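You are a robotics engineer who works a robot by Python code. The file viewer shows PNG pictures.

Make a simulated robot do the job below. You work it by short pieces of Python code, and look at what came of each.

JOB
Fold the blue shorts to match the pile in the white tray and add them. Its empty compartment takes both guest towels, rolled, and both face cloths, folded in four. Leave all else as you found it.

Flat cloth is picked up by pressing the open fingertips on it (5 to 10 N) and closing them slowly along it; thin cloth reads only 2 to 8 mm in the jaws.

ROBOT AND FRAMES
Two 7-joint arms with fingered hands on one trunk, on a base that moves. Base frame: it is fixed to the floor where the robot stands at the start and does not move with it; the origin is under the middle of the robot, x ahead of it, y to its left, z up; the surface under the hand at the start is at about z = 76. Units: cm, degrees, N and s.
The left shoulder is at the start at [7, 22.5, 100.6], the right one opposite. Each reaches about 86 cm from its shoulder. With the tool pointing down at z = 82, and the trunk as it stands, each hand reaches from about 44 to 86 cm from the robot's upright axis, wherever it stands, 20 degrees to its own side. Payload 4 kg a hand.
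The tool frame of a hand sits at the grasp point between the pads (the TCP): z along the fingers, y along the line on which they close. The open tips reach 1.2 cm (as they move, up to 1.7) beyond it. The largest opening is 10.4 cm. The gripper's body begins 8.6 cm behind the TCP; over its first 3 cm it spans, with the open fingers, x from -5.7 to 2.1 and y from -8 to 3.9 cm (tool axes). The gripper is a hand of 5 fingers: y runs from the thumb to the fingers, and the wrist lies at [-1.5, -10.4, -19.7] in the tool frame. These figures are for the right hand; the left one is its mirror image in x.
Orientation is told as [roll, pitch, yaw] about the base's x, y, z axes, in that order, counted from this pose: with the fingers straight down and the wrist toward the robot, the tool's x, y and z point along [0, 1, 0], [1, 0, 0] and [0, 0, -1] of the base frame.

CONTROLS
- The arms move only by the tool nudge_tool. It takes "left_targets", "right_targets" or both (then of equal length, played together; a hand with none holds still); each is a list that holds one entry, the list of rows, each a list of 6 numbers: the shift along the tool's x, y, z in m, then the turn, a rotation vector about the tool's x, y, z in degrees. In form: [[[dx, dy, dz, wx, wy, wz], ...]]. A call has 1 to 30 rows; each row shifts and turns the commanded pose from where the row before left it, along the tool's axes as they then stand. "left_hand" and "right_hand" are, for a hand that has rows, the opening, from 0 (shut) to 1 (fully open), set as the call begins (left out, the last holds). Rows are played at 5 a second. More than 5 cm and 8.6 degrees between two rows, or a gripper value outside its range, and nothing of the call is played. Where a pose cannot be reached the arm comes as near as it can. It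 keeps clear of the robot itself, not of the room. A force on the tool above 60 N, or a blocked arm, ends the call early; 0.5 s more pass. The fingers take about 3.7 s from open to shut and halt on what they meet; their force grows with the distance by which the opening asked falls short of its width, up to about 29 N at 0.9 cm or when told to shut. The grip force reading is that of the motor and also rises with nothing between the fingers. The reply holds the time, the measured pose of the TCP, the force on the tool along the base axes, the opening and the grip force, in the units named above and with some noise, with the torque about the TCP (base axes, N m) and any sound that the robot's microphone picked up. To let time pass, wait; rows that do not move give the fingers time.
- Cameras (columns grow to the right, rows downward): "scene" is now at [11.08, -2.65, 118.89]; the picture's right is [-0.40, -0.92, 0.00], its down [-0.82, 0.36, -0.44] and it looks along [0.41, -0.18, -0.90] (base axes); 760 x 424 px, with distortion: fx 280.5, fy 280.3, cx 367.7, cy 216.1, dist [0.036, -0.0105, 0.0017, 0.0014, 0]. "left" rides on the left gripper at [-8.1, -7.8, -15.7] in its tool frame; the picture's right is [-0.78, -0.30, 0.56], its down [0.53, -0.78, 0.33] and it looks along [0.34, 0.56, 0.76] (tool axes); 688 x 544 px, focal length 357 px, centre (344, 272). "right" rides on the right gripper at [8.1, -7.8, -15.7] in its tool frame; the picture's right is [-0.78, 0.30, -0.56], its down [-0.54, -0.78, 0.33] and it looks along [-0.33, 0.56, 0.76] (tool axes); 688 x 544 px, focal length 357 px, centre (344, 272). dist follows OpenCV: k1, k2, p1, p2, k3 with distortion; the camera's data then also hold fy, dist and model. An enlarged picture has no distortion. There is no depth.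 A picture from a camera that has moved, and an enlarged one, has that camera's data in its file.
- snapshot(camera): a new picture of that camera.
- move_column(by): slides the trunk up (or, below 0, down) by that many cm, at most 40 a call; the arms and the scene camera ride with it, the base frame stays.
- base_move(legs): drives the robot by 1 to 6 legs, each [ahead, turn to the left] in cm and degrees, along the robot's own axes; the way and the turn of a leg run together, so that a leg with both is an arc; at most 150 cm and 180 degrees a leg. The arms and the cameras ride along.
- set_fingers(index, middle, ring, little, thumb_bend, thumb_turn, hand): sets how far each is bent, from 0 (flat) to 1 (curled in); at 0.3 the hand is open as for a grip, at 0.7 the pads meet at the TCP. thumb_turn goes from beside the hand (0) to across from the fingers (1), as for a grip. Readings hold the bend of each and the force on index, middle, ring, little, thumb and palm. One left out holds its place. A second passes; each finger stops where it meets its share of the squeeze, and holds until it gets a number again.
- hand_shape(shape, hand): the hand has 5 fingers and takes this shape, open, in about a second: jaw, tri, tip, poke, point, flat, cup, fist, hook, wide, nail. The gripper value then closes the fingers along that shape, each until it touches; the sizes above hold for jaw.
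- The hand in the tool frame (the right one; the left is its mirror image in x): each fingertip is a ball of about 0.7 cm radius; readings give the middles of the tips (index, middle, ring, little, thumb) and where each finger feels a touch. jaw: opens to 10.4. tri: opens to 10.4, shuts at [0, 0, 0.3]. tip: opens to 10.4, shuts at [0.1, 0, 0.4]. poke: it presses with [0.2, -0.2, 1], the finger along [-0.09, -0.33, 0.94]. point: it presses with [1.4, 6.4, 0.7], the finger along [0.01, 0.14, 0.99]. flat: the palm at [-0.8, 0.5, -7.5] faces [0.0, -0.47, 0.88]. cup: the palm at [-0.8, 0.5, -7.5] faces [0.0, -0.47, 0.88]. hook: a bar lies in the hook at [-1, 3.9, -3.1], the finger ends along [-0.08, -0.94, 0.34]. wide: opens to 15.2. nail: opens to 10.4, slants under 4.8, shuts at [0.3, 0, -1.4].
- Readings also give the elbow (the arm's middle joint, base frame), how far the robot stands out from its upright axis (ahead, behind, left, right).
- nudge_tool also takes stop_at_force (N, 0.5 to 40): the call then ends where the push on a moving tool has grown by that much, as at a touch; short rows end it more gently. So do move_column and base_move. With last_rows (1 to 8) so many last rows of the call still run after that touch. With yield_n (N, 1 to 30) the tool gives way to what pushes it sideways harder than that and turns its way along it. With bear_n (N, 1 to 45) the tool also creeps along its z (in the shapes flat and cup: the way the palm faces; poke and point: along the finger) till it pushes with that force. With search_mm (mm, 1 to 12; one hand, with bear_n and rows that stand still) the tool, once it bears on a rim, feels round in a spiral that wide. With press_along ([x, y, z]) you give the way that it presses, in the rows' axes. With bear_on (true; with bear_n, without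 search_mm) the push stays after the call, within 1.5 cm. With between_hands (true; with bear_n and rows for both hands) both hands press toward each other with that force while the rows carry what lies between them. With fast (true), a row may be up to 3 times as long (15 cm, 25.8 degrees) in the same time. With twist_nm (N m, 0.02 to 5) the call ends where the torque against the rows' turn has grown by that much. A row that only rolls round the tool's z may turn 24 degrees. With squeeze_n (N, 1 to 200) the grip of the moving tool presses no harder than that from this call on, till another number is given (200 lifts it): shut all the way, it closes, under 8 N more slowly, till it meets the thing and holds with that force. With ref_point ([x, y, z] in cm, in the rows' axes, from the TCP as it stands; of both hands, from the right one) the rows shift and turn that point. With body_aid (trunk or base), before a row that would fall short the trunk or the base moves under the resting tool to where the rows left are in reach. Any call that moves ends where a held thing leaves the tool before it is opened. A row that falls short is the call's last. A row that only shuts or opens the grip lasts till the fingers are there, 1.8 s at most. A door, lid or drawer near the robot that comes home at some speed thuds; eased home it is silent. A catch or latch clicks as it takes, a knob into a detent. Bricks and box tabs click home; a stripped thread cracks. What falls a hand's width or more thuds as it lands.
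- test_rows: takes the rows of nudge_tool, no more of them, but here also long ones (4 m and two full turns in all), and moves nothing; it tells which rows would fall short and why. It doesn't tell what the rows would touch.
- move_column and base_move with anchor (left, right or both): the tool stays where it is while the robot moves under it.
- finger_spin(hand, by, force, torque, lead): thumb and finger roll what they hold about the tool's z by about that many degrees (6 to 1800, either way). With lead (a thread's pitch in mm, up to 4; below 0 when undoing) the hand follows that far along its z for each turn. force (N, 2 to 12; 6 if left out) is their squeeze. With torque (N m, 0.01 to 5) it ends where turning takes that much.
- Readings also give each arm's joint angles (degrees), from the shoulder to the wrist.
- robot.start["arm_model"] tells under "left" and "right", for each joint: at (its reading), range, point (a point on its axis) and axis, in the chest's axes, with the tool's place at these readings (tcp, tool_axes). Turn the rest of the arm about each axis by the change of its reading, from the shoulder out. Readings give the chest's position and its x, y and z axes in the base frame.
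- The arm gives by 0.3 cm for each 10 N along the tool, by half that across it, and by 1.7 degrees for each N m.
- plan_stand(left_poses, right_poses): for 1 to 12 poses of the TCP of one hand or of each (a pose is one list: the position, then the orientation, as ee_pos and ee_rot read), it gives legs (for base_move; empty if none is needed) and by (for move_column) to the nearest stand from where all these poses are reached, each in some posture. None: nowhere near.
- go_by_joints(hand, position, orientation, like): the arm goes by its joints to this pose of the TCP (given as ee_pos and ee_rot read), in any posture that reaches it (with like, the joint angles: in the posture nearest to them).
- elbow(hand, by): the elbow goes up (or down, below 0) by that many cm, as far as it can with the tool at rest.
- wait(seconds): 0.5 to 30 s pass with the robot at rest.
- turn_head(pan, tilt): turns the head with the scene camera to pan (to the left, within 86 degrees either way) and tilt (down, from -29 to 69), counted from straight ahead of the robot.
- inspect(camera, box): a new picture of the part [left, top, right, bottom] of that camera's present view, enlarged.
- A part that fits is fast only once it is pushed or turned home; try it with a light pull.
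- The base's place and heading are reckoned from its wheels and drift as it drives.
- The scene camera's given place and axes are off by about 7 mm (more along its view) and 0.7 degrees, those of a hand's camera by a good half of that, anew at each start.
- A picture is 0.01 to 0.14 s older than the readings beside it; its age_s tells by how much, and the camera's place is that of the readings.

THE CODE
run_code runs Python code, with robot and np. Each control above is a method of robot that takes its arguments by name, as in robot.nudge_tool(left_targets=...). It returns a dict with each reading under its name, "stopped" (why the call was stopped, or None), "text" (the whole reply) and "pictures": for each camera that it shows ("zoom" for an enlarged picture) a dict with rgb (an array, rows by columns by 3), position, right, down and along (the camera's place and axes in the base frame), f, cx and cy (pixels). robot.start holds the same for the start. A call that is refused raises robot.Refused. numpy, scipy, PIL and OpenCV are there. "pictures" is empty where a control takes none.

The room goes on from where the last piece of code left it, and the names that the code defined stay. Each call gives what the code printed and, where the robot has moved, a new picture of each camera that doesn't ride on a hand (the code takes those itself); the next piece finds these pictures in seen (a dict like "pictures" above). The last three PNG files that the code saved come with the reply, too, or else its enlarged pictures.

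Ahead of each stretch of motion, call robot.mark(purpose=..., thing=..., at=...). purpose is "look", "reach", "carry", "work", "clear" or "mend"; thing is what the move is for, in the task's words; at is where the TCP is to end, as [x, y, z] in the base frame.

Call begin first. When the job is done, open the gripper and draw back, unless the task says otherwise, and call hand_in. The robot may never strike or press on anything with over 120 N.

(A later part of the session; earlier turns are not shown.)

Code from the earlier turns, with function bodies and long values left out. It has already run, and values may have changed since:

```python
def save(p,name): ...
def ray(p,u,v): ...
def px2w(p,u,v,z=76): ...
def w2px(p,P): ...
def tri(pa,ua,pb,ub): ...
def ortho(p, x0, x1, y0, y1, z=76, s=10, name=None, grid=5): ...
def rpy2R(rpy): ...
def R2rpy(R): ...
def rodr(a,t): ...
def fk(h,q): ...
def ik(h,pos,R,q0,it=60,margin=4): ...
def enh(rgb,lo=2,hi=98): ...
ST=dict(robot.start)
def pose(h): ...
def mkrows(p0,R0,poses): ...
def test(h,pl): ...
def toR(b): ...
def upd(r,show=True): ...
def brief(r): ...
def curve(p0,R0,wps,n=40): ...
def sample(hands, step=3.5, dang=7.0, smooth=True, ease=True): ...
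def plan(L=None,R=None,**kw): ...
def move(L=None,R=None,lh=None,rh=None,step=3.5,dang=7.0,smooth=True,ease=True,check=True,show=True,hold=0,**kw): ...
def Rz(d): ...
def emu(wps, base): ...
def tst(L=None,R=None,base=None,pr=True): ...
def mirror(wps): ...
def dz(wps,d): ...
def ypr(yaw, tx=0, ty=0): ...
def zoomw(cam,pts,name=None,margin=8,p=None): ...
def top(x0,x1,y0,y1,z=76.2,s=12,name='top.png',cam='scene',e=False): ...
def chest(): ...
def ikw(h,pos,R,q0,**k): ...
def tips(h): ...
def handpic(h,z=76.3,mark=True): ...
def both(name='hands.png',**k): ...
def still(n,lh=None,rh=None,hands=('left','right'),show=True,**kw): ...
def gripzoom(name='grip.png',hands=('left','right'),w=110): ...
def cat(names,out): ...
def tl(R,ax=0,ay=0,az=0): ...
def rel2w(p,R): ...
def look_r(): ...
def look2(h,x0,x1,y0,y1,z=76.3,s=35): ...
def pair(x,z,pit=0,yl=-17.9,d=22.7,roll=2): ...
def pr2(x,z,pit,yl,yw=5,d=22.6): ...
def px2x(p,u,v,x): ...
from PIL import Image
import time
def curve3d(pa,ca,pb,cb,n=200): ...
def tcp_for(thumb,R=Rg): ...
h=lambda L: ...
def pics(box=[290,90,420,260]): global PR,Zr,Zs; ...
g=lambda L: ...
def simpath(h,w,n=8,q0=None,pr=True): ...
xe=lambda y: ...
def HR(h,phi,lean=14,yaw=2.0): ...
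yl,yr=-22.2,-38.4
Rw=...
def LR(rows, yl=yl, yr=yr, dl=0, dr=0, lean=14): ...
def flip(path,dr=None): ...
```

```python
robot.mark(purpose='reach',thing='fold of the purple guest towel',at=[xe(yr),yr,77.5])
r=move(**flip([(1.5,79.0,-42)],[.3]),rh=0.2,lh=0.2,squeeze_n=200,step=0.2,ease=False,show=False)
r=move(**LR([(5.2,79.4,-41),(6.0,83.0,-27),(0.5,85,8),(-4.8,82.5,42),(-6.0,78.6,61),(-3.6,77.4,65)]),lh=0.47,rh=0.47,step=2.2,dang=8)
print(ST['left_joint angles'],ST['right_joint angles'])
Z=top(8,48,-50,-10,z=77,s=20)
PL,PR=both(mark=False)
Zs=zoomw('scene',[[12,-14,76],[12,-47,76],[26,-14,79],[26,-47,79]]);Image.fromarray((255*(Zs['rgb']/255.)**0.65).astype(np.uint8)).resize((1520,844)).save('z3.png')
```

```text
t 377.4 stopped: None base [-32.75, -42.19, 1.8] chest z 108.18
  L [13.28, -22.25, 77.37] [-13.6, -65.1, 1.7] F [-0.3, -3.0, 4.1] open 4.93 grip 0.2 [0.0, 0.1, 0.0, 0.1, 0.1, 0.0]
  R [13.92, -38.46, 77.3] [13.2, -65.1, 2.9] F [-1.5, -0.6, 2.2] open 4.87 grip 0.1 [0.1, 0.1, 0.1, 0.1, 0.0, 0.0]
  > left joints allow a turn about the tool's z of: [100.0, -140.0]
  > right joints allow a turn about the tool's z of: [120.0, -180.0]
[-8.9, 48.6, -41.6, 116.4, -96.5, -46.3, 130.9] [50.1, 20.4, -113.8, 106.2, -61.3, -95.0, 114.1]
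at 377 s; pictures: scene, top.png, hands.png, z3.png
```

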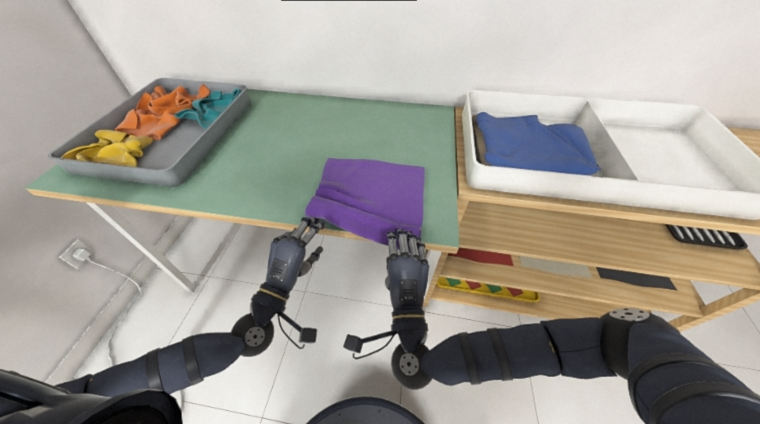

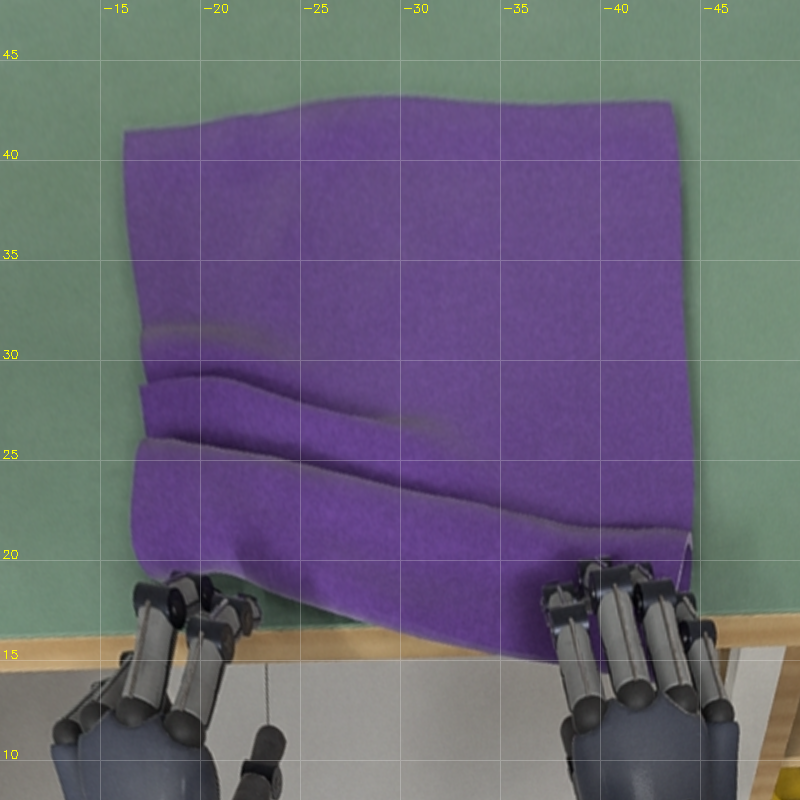

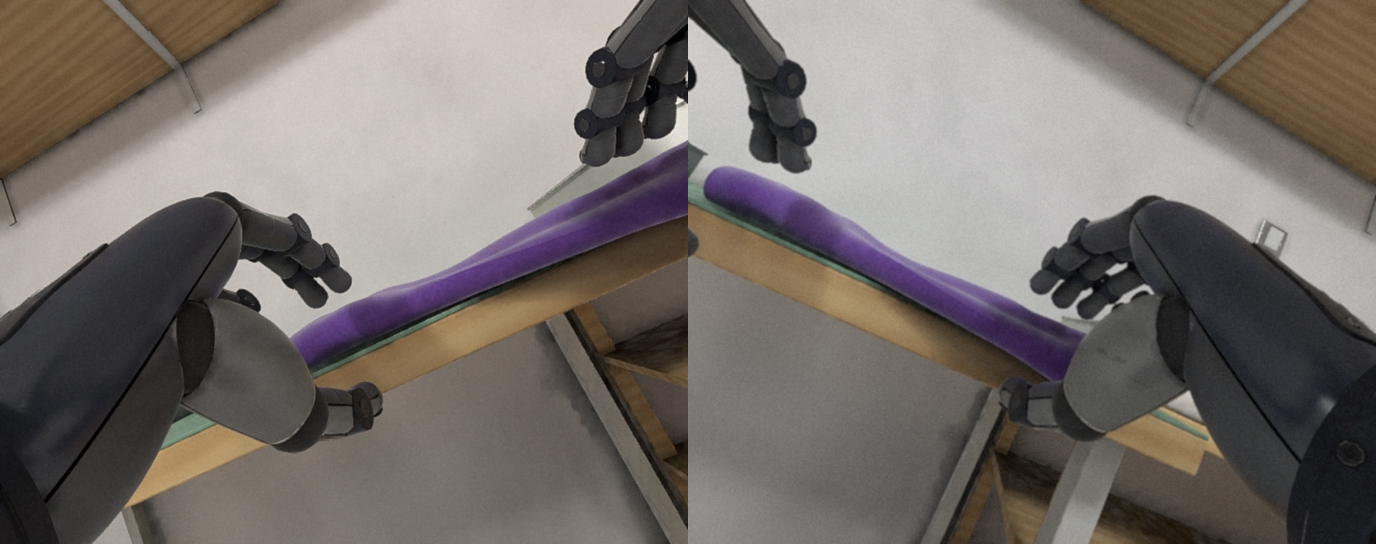

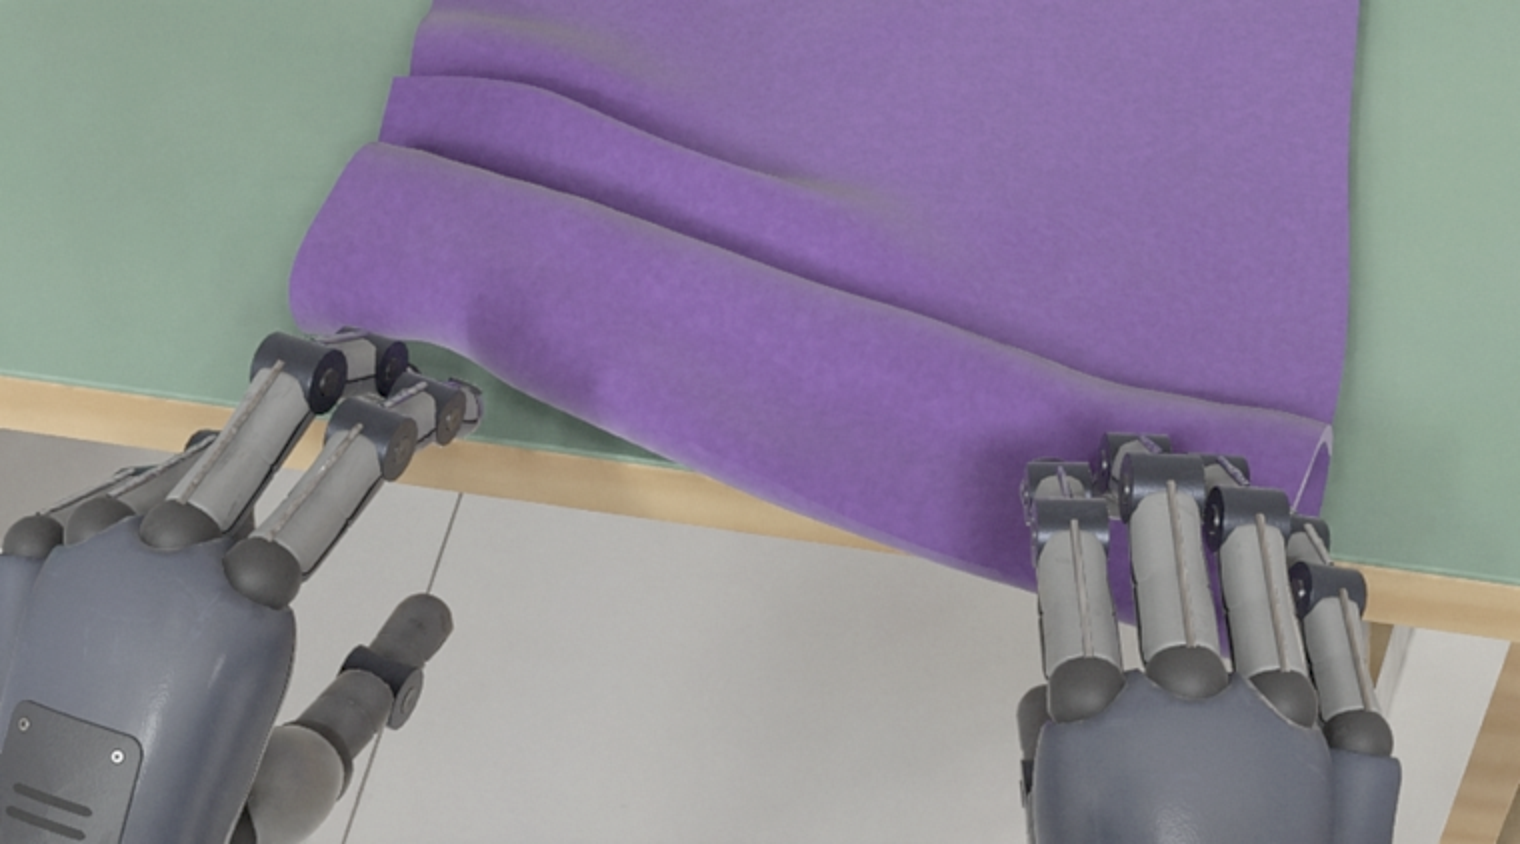

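```python
robot.mark(purpose='mend',thing='left end of the purple roll',at=[17.5,-21.5,77.5])
Lw=[([14.0,-22,81.5],HR('left',48)),([20.5,-21.5,82],HR('left',14,7)),([22.6,-21.3,80],HR('left',0,3)),([22.6,-21.3,77.55],HR('left',0,3))]
r=move(L=Lw,lh=0.76,step=1.8,dang=7.5)
print(tips('left').round(1))
PL,PR=both(name='h0.png',mark=False)
r=move(L=[([17.4,-21.5,77.5],HR('left',0,3))],step=0.8)
Z=top(8,48,-50,-10,z=77,s=20)
PL,PR=both(mark=False)
```

```text
t 380.3 stopped: None base [-32.75, -42.19, 1.8] chest z 108.23
  L [22.66, -21.37, 77.8] [-3.2, -0.2, 1.7] F [0.3, -0.4, 8.9] open 8.1 grip 0.1 [0.1, 0.0, 0.0, 0.0, 0.0, 0.1]
  R [13.89, -38.47, 77.3] [13.3, -65.0, 2.8] F [-0.9, -0.9, 2.0] open 4.87 grip 0.0 [0.1, 0.0, 0.0, 0.0, 0.2, 0.0]
  > left joints allow a turn about the tool's z of: [210.0, -120.0]
[[ 27.4 -22.1  77.5]
 [ 27.3 -20.4  77.3]
 [ 21.8 -18.6  83.3]
 [ 21.6 -17.3  83.6]
 [ 17.9 -21.4  77.5]]
t 382.4 stopped: None base [-32.75, -42.19, 1.8] chest z 108.23
  L [17.48, -21.43, 77.52] [-2.8, -0.2, 1.9] F [4.3, -1.1, 7.7] open 8.27 grip 0.0 [0.1, 0.0, 0.1, 0.1, 0.1, 0.1]
  R [13.91, -38.47, 77.3] [13.3, -65.0, 2.8] F [-0.9, -0.9, 2.0] open 4.87 grip 0.0 [0.0, 0.1, 0.1, 0.1, 0.1, 0.0]
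  > left joints allow a turn about the tool's z of: [220.0, -110.0]
at 382 s; pictures: scene, h0.png, top.png, hands.png
```

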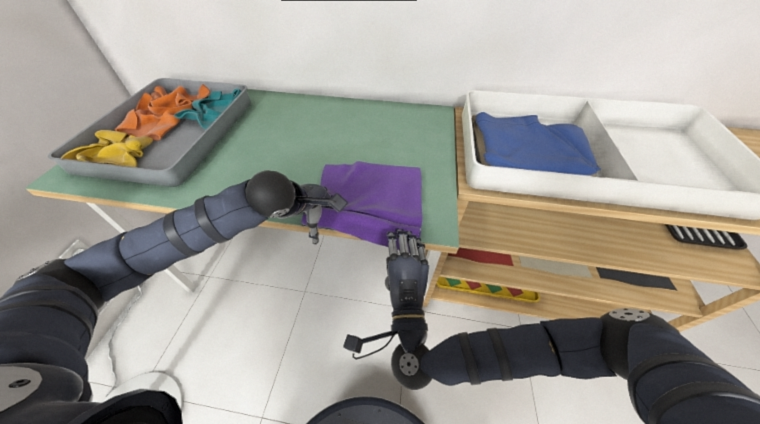

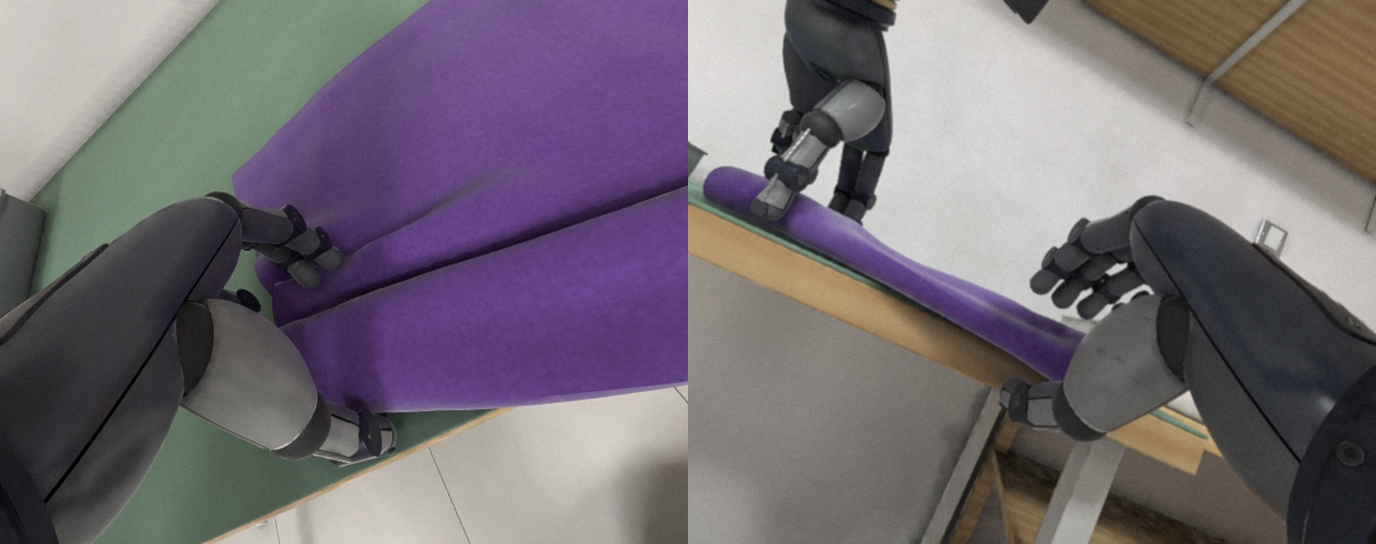

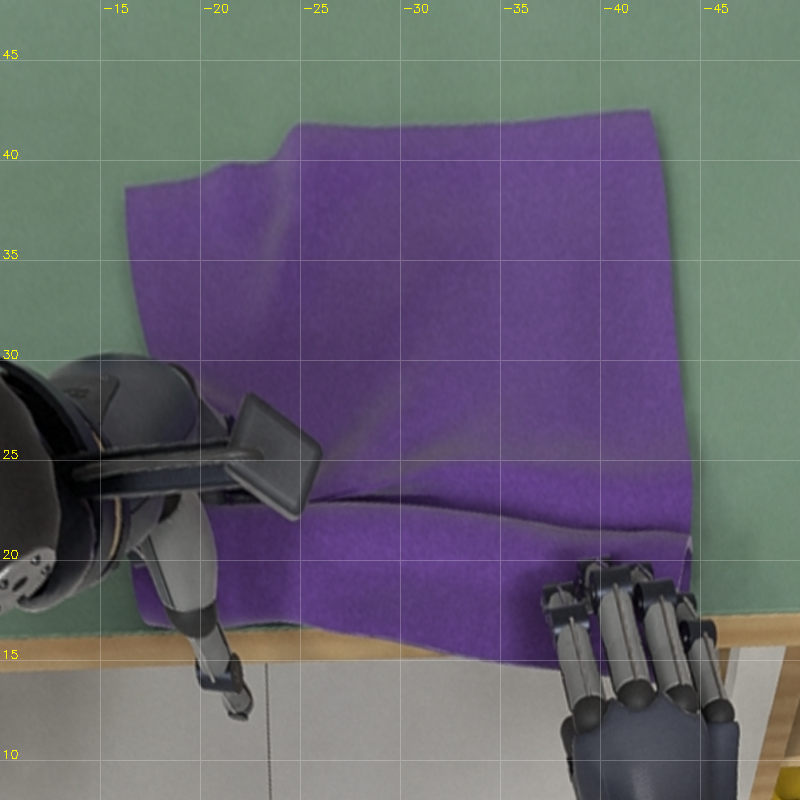

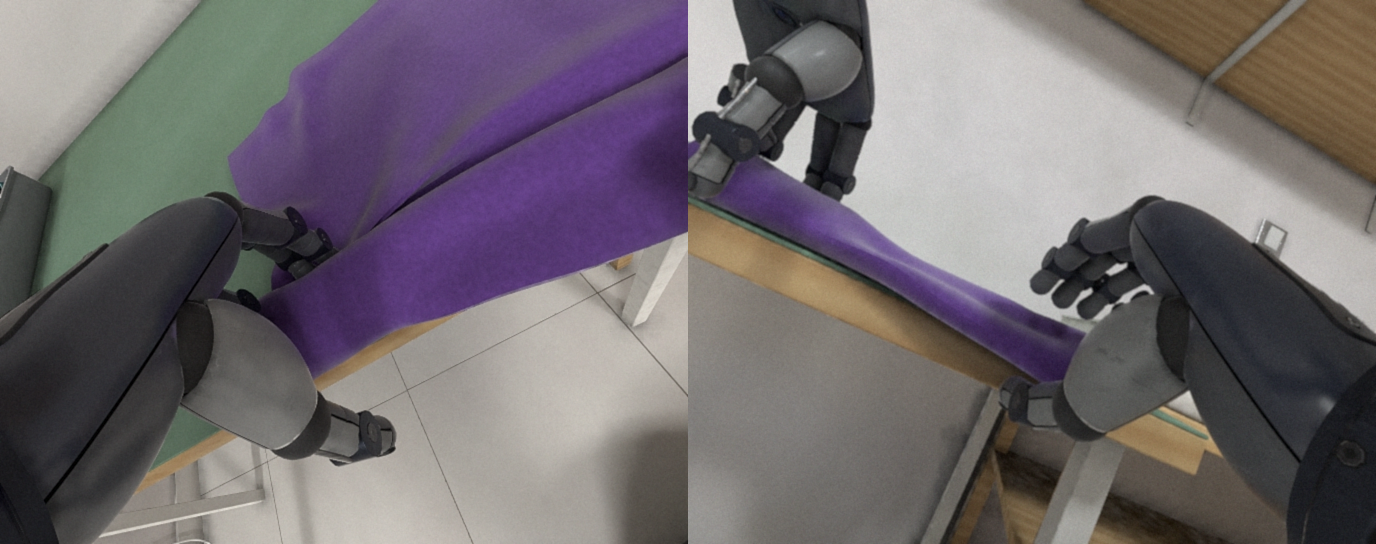

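```python
Lw=[([18.6,-21.4,79.6],HR('left',-2,3)),([21.2,-21.0,81.3],HR('left',-4,3)),([23.4,-20.6,80.6],HR('left',-5,3))]
r=move(L=Lw,lh=0.62,step=1.3,dang=7.5)
print(tips('left').round(1))
A_,B_=look2('left',12,44,-44,-12,z=76.8,s=22)
PL,PR=both(mark=False)
```

```text
t 384.4 stopped: None base [-32.75, -42.19, 1.8] chest z 108.22
  L [23.28, -20.6, 80.34] [-3.2, 5.3, 1.9] F [0.0, 0.3, 4.5] open 6.54 grip 0.1 [0.1, 0.0, 0.0, 0.1, 0.1, 0.0]
  R [13.9, -38.45, 77.3] [13.3, -65.0, 2.8] F [-1.0, -0.9, 1.7] open 4.87 grip 0.1 [0.1, 0.0, 0.1, 0.0, 0.0, 0.1]
  > left joints allow a turn about the tool's z of: [190.0, -140.0]
[[ 27.2 -21.3  79.6]
 [ 27.1 -19.7  79.5]
 [ 22.9 -17.8  85.9]
 [ 22.8 -16.6  86.5]
 [ 19.4 -20.8  80.4]]
cams [-19.75 -40.46 128.3 ] [ 17.3  -28.02  97.12]
at 384 s; pictures: scene, ab.png, hands.png
```

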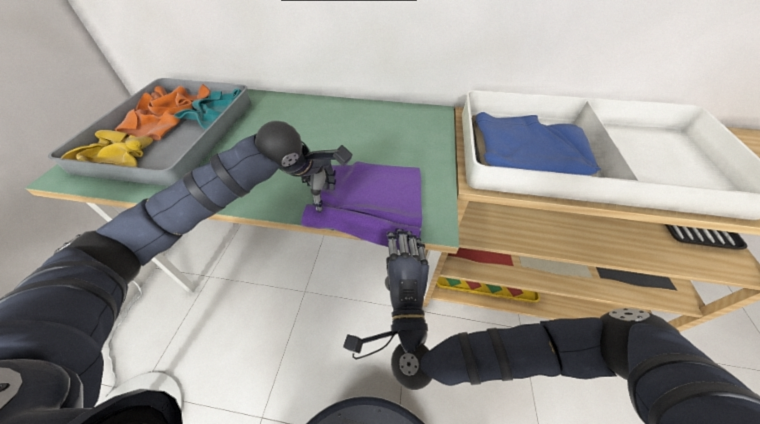

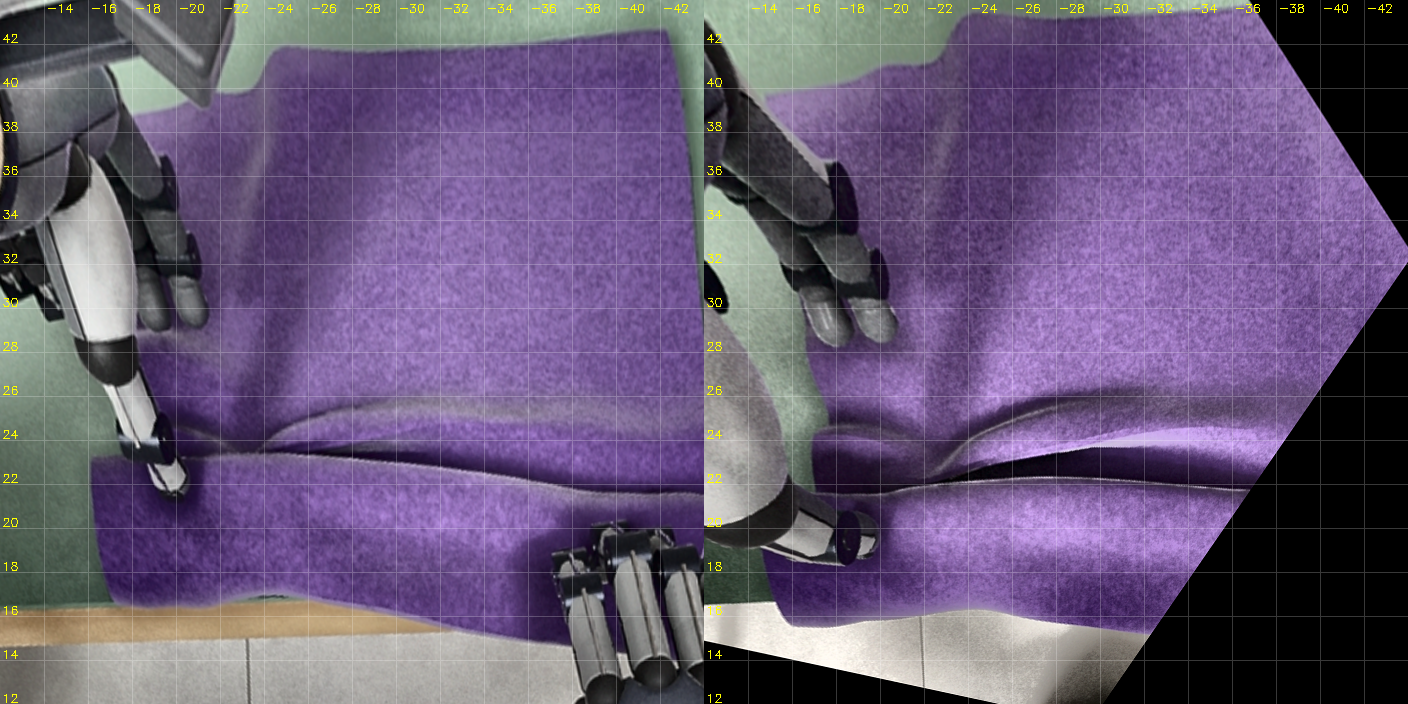

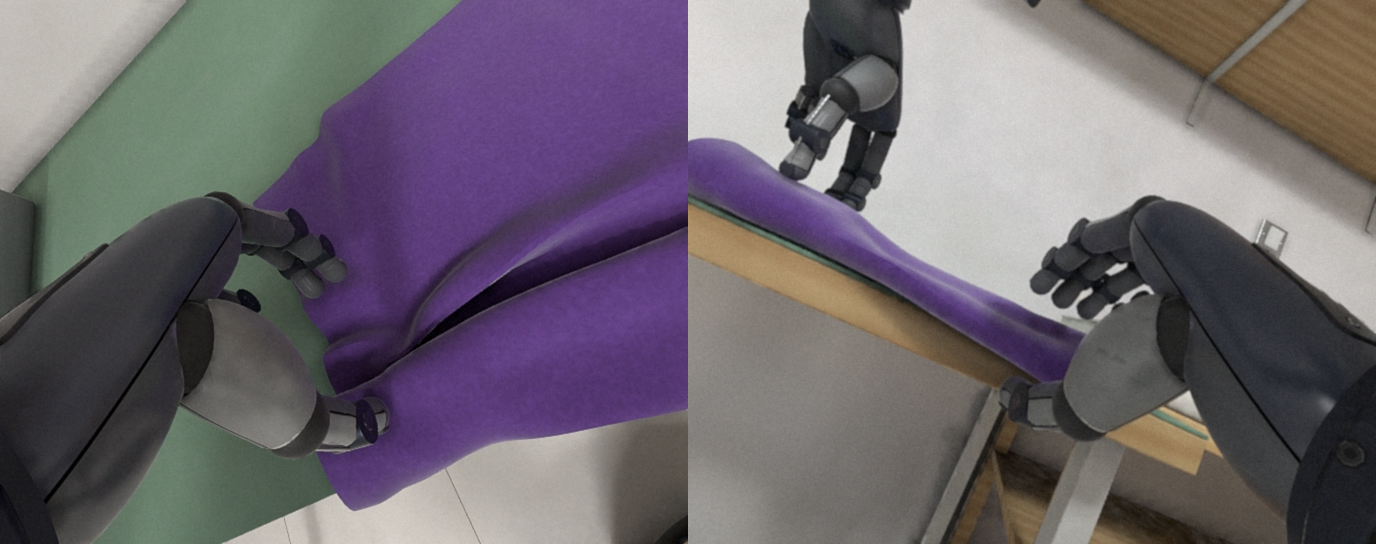

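```python
Lw=[([29,-20.4,80.8],HR('left',-7,4)),([34.6,-20.2,79.4],HR('left',-8,5)),([35.2,-20.2,77.9],HR('left',-8,5))]
Rw=[([14,-36,82.5],HR('right',45,12)),([18.3,-30.5,81.5],HR('right',16,10)),([18.5,-29.5,77.2],HR('right',12,10))]
robot.mark(purpose='mend',thing='undo the start of the purple roll',at=[9.5,-29.5,75.5])
r=move(L=Lw,R=Rw,lh=0.3,rh=0.7,step=1.8,dang=7.5)
r=still(4,hands=('left',),bear_n=4,bear_on=True)
print(tips('left')[[0,1,4]].round(1),tips('right').round(1))
PL,PR=both(name='h0.png',mark=False)
r=move(R=[([13,-29.7,76.9],HR('right',14,10)),([9.5,-29.8,75.8],HR('right',18,10))],step=1.2)
time.sleep(1)
Z=top(0,50,-50,-10,z=76.5,s=16)
PL,PR=both(mark=False)
```

```text
t 387.1 stopped: None base [-32.75, -42.19, 1.8] chest z 108.14
  L [35.16, -20.11, 77.9] [-4.7, 8.1, 2.1] F [1.5, -0.2, 4.4] open 3.04 grip 0.0 [0.0, 0.1, 0.0, 0.0, 0.0, 0.1]
  R [18.52, -29.48, 77.46] [10.2, -12.3, 2.0] F [-0.5, 0.1, 3.3] open 7.13 grip 0.1 [0.0, 0.0, 0.1, 0.0, 0.0, 0.1]
  > left joints allow a turn about the tool's z of: [70.0, -80.0]
  > right joints allow a turn about the tool's z of: [50.0, -80.0]
t 388.0 stopped: None base [-32.75, -42.19, 1.8] chest z 108.13
  L [35.18, -20.1, 77.94] [-4.7, 8.1, 2.1] F [1.3, -0.8, 4.7] open 2.98 grip 0.1 [0.0, 0.1, 0.0, 0.1, 0.0, 0.0]
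  R [18.52, -29.54, 77.3] [10.2, -12.1, 2.0] F [-0.2, 0.1, 0.9] open 7.1 grip 0.0 [0.0, 0.1, 0.1, 0.1, 0.0, 0.0]
  > left joints allow a turn about the tool's z of: [70.0, -80.0]
[[ 37.3 -21.   77.3]
 [ 37.3 -19.2  77.2]
 [ 33.  -20.2  78.1]] [[ 22.8 -28.7  77.9]
 [ 23.  -30.4  77.7]
 [ 23.  -32.1  77.8]
 [ 23.1 -33.9  78.8]
 [ 14.3 -29.7  76. ]]
t 390.2 stopped: None base [-32.75, -42.19, 1.8] chest z 108.11
  L [35.18, -20.11, 77.96] [-4.7, 8.1, 2.1] F [0.2, -0.9, 3.5] open 3.04 grip 0.0 [0.0, 0.0, 0.1, 0.0, 0.0, 0.0]
  R [9.46, -29.73, 75.73] [9.9, -18.0, 2.0] F [0.9, -0.2, 1.2] open 7.1 grip 0.0 [0.0, 0.0, 0.0, 0.0, 0.1, 0.1]
  > right joints allow a turn about the tool's z of: [30.0, -160.0]
at 393 s; pictures: scene, h0.png, top.png, hands.png
```

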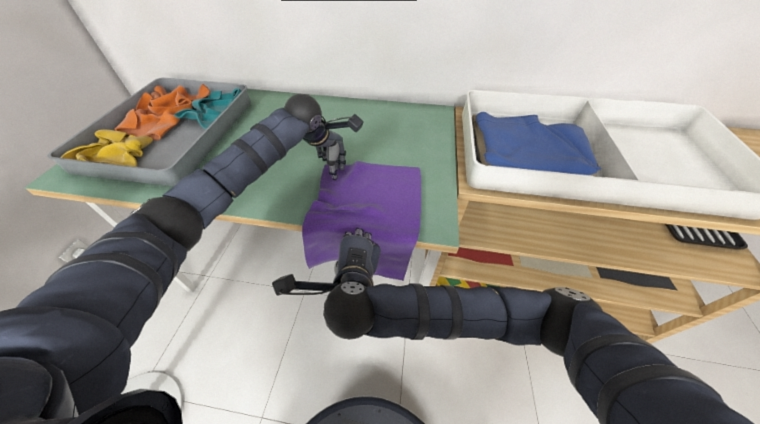

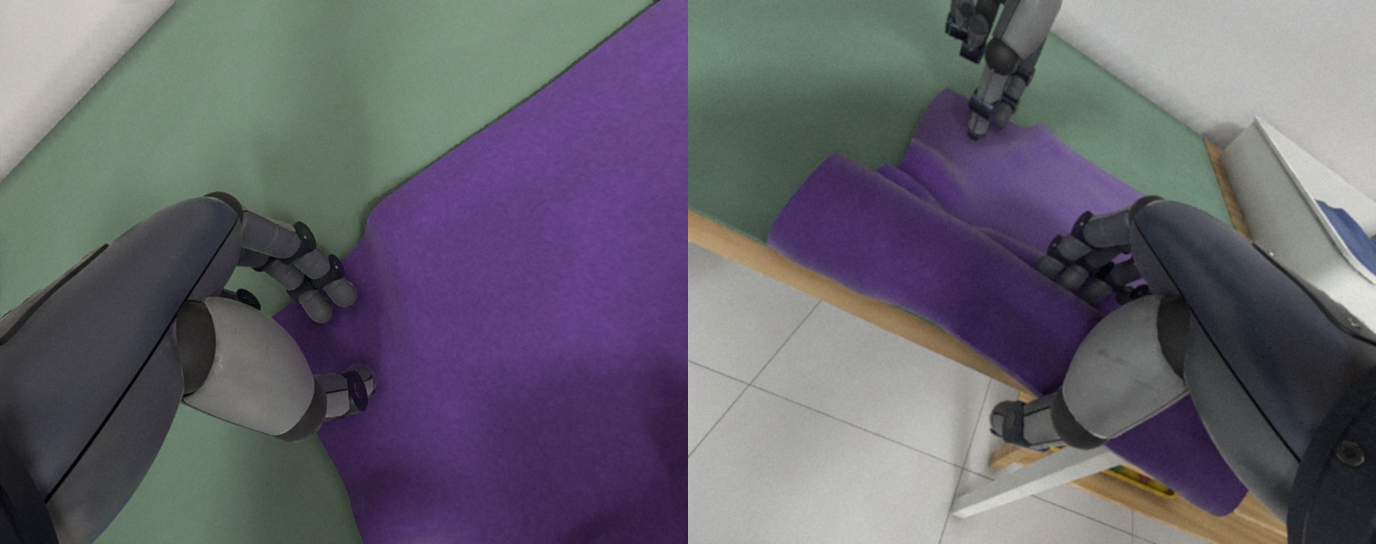

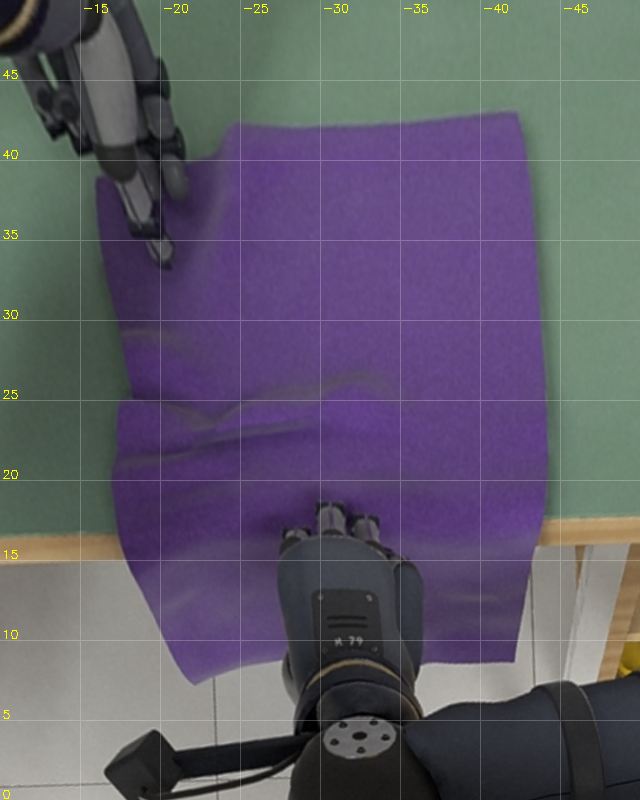

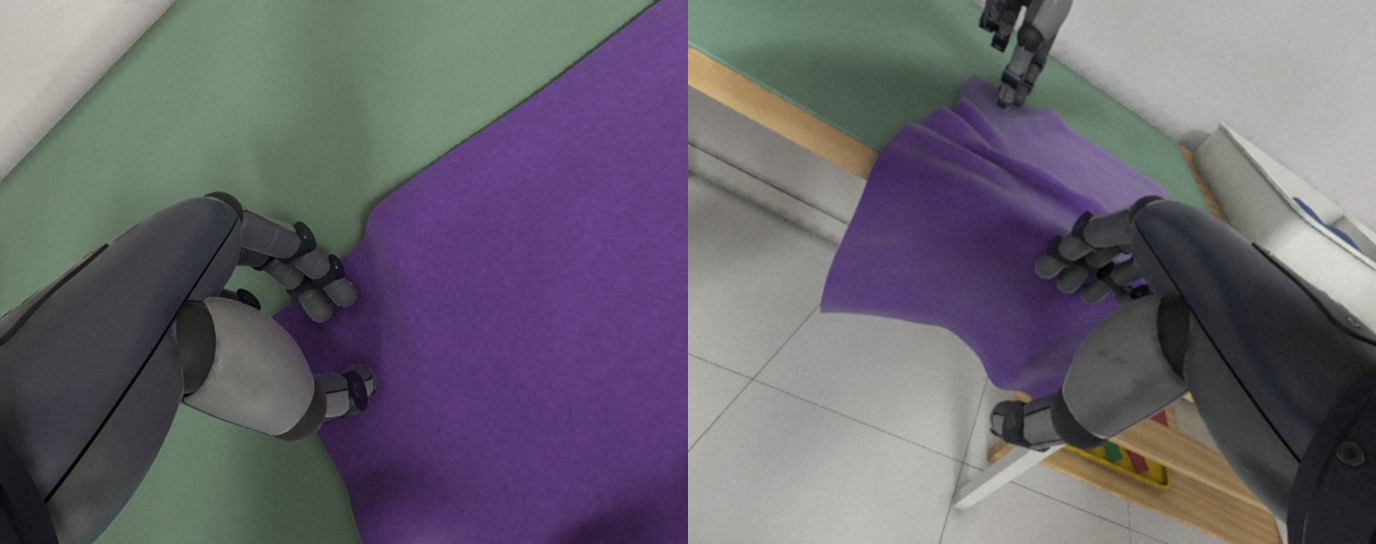

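```python
Rr=HR('right',-6,12,yaw=14)
Rw=[([11,-32,80.5],HR('right',16,10)),([24,-37,82],HR('right',4,11,yaw=8)),([36.8,-38.3,79.8],Rr),([37.6,-38.4,77.62],Rr)]
Lw=[([35.2,-20.15,77.5],HR('left',-8,5)),([36.4,-20.1,77.48],HR('left',-8,5)),([38.3,-20.0,77.48],HR('left',-8,5)),([38.7,-20.0,77.48],HR('left',-8,5))]
tst(L=Lw,R=Rw)
robot.mark(purpose='mend',thing='draw the purple guest towel back onto the table',at=[51,-38.4,77.6])
r=move(L=Lw,R=Rw,rh=0.3,step=2.0,dang=7.5,hold=2)
print(tips('left')[[0,1,4]].round(1),tips('right').round(1))
Z=top(0,50,-50,-10,z=76.5,s=16)
PL,PR=both(mark=False)
```

```text
every row is in reach
t 398.6 stopped: None base [-32.75, -42.19, 1.8] chest z 108.11
  L [38.53, -20.05, 77.83] [-5.3, 8.1, 2.1] F [-4.2, 0.0, 10.5] open 3.05 grip 0.0 [0.1, 0.0, 0.0, 0.0, 0.0, 0.0]
  R [37.48, -38.49, 77.9] [12.0, 5.8, 13.8] F [0.5, -1.5, 1.8] open 3.05 grip 0.0 [0.0, 0.0, 0.0, 0.0, 0.0, 0.0]
  > left joints allow a turn about the tool's z of: [50.0, -60.0]
  > right joints allow a turn about the tool's z of: [50.0, -40.0]
[[ 40.8 -20.9  77.2]
 [ 40.5 -19.1  77. ]
 [ 36.3 -20.1  78. ]] [[ 39.5 -37.4  77.4]
 [ 39.8 -38.9  77.1]
 [ 40.2 -40.5  77.1]
 [ 41.  -42.3  78. ]
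 [ 35.2 -39.   77.9]]
at 399 s; pictures: scene, top.png, hands.png
```

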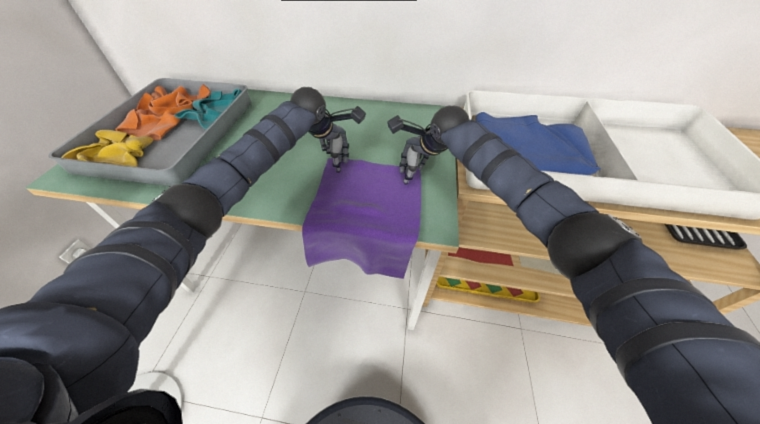

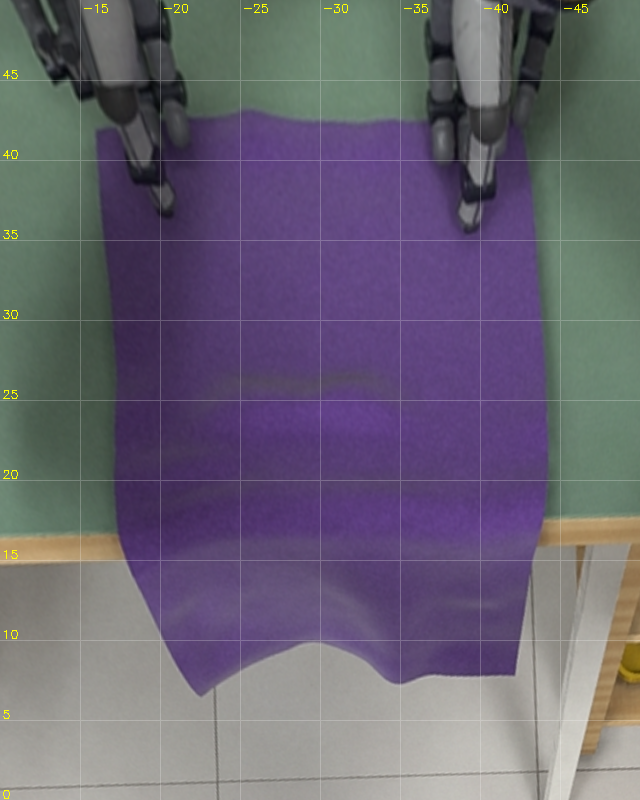

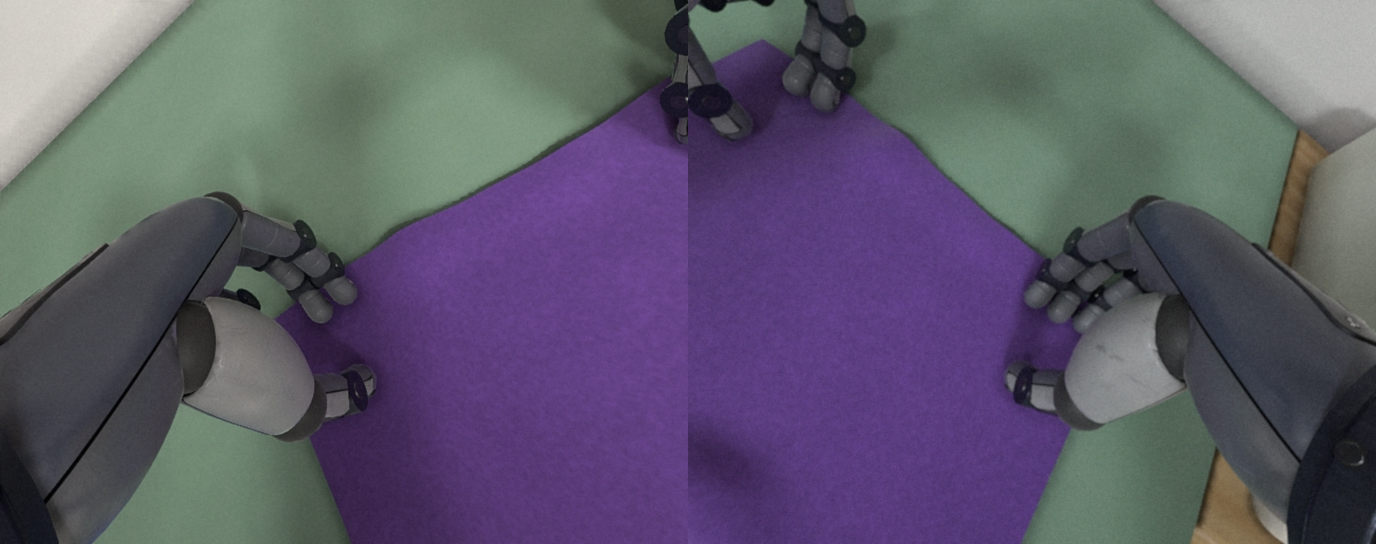

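```python
r=upd(robot.base_move(legs=[[14,0]]))
Z=top(5,62,-50,-10,z=76.4,s=16)
Zs=zoomw('scene',[[10,-14,76],[10,-47,76],[26,-14,79],[26,-47,79]]);Image.fromarray((255*(Zs['rgb']/255.)**0.65).astype(np.uint8)).resize((1520,844)).save('z3.png')
```

```text
t 400.5 stopped: None base [-19.11, -41.92, 2.0] chest z 108.11
  L [52.22, -19.43, 77.73] [-5.3, 8.0, 2.3] F [-1.5, 0.9, 8.1] open 3.1 grip 0.0 [0.0, 5.0, 0.0, 0.0, 0.0, 0.1]
  R [51.08, -37.95, 77.73] [12.0, 6.0, 14.0] F [0.3, -0.5, -0.4] open 3.07 grip 0.2 [0.0, 0.5, 0.0, 0.1, 0.0, 0.0]
at 401 s; pictures: scene, top.png, z3.png
```

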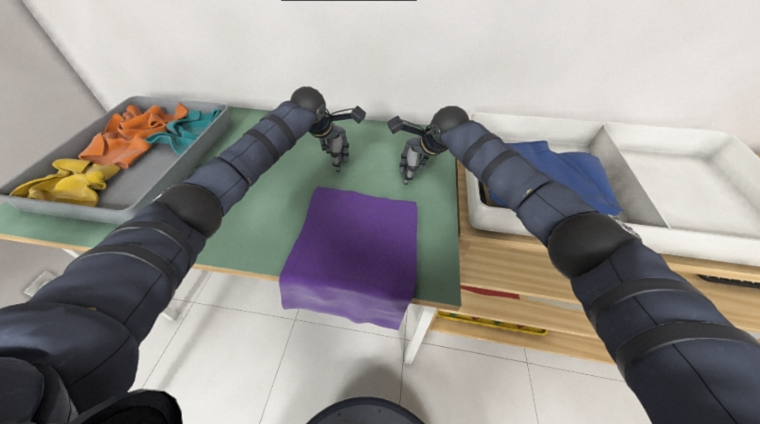

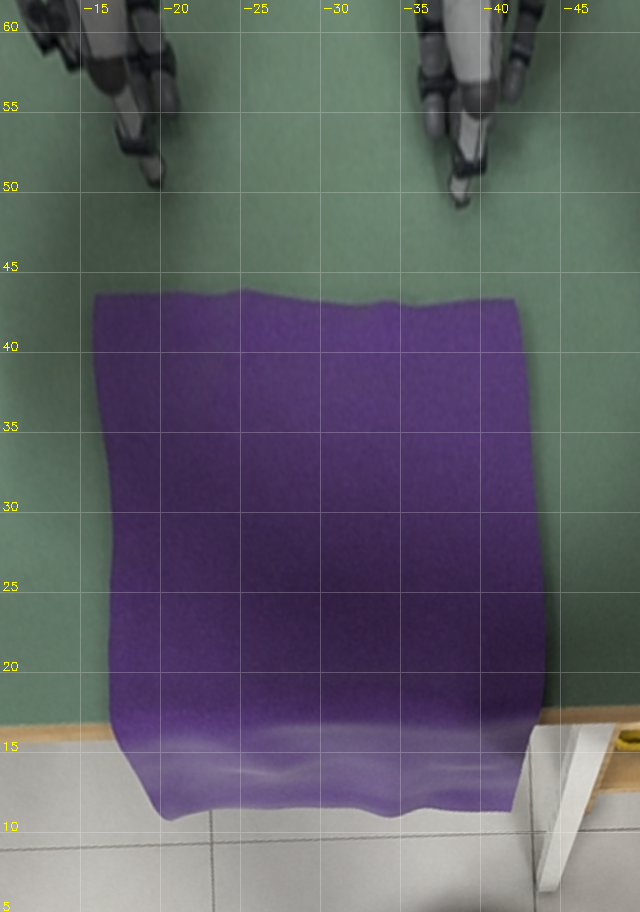

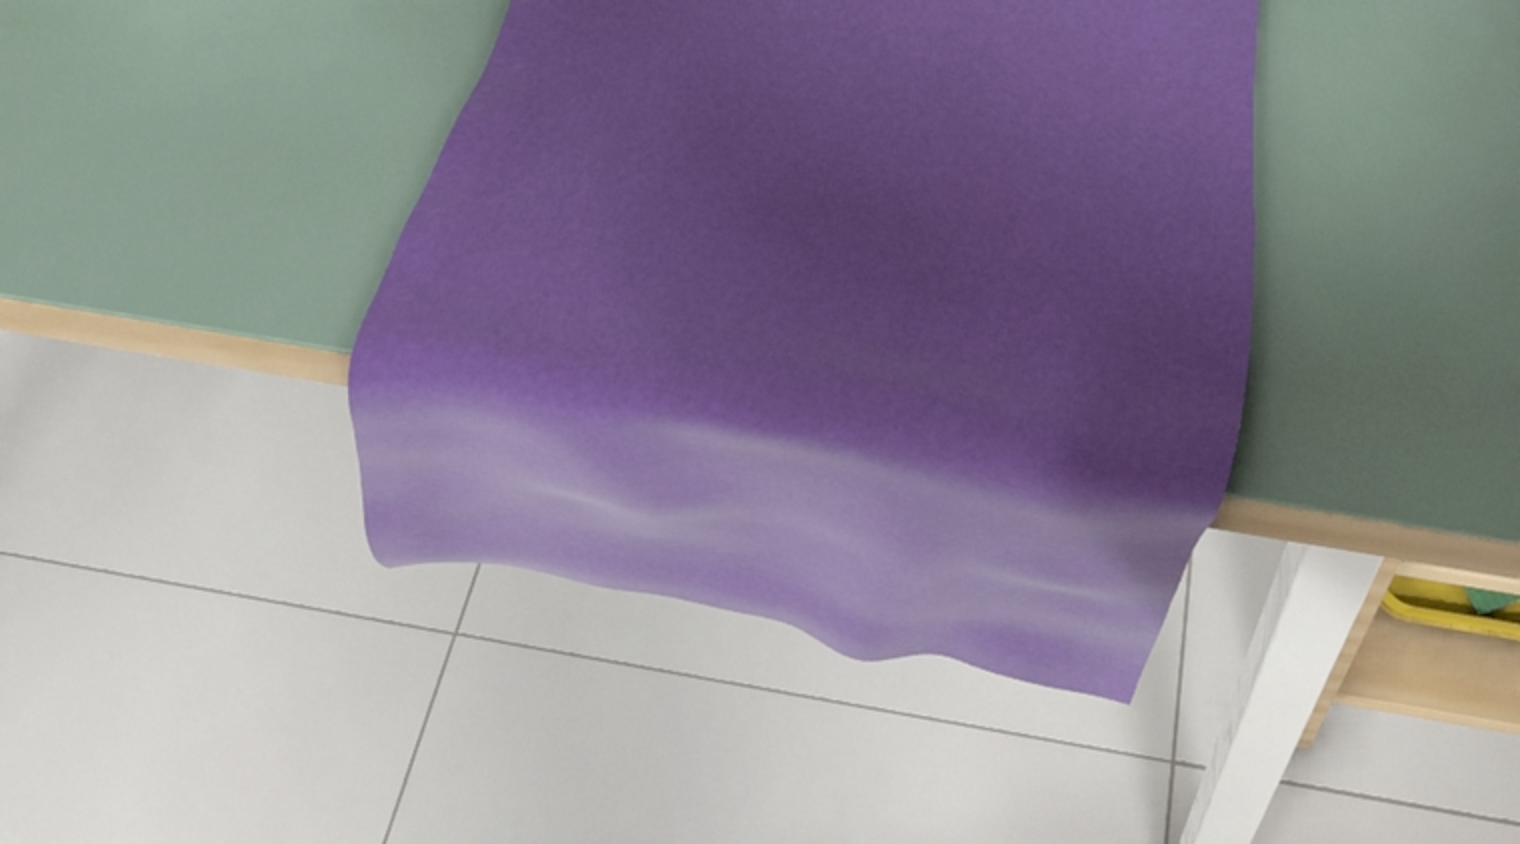

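```python
RL=pose('left')[1];Rr=pose('right')[1]
Lw=[([50,-19.5,80],RL),([40,-20.0,79.8],RL),([38.6,-20.1,77.75],RL)]
Rw=[([49,-38,80],Rr),([39.4,-38.2,79.8],Rr),([38.0,-38.3,77.75],Rr)]
r=move(L=Lw,R=Rw,step=2.0,show=False)
r=still(3,bear_n=7.5)
pl,pr=pose('left')[0],pose('right')[0];d=np.array([np.cos(np.radians(2.1)),np.sin(np.radians(2.1)),0])
r=move(L=[(pl+d*12.8,RL)],R=[(pr+d*13.3,Rr)],step=1.3,bear_n=7.5)
Z=top(5,62,-50,-10,z=76.4,s=16)
Zs=zoomw('scene',[[10,-14,76],[10,-47,76],[26,-14,79],[26,-47,79]]);Image.fromarray((255*(Zs['rgb']/255.)**0.65).astype(np.uint8)).resize((1520,844)).save('z3.png')
```

```text
t 404.4 stopped: None base [-19.11, -41.92, 2.0] chest z 108.03
  L [38.68, -20.12, 77.83] [-5.3, 7.6, 2.3] F [2.4, -0.3, 6.9] open 3.05 grip 0.0 [0.0, 0.0, 0.0, 0.0, 0.0, 0.1]
  R [38.19, -38.27, 77.85] [11.9, 5.4, 14.0] F [3.3, 0.2, 5.5] open 3.11 grip 0.1 [0.1, 0.0, 0.0, 0.0, 0.0, 0.0]
  > left joints allow a turn about the tool's z of: [130.0, -140.0]
  > right joints allow a turn about the tool's z of: [110.0, -110.0]
t 407.3 stopped: None base [-19.12, -41.92, 2.0] chest z 108.03
  L [50.94, -19.8, 77.82] [-5.3, 8.0, 2.2] F [-7.9, 0.4, 11.5] open 3.04 grip 0.1 [0.0, 0.0, 0.1, 0.0, 0.0, 0.0]
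  R [50.76, -37.45, 77.86] [12.0, 5.7, 14.0] F [-10.1, -1.0, 13.0] open 3.07 grip 0.1 [0.0, 0.1, 0.1, 0.0, 0.0, 0.0]
  > left joints allow a turn about the tool's z of: [50.0, -70.0]
  > right joints allow a turn about the tool's z of: [50.0, -40.0]
at 408 s; pictures: scene, top.png, z3.png
```

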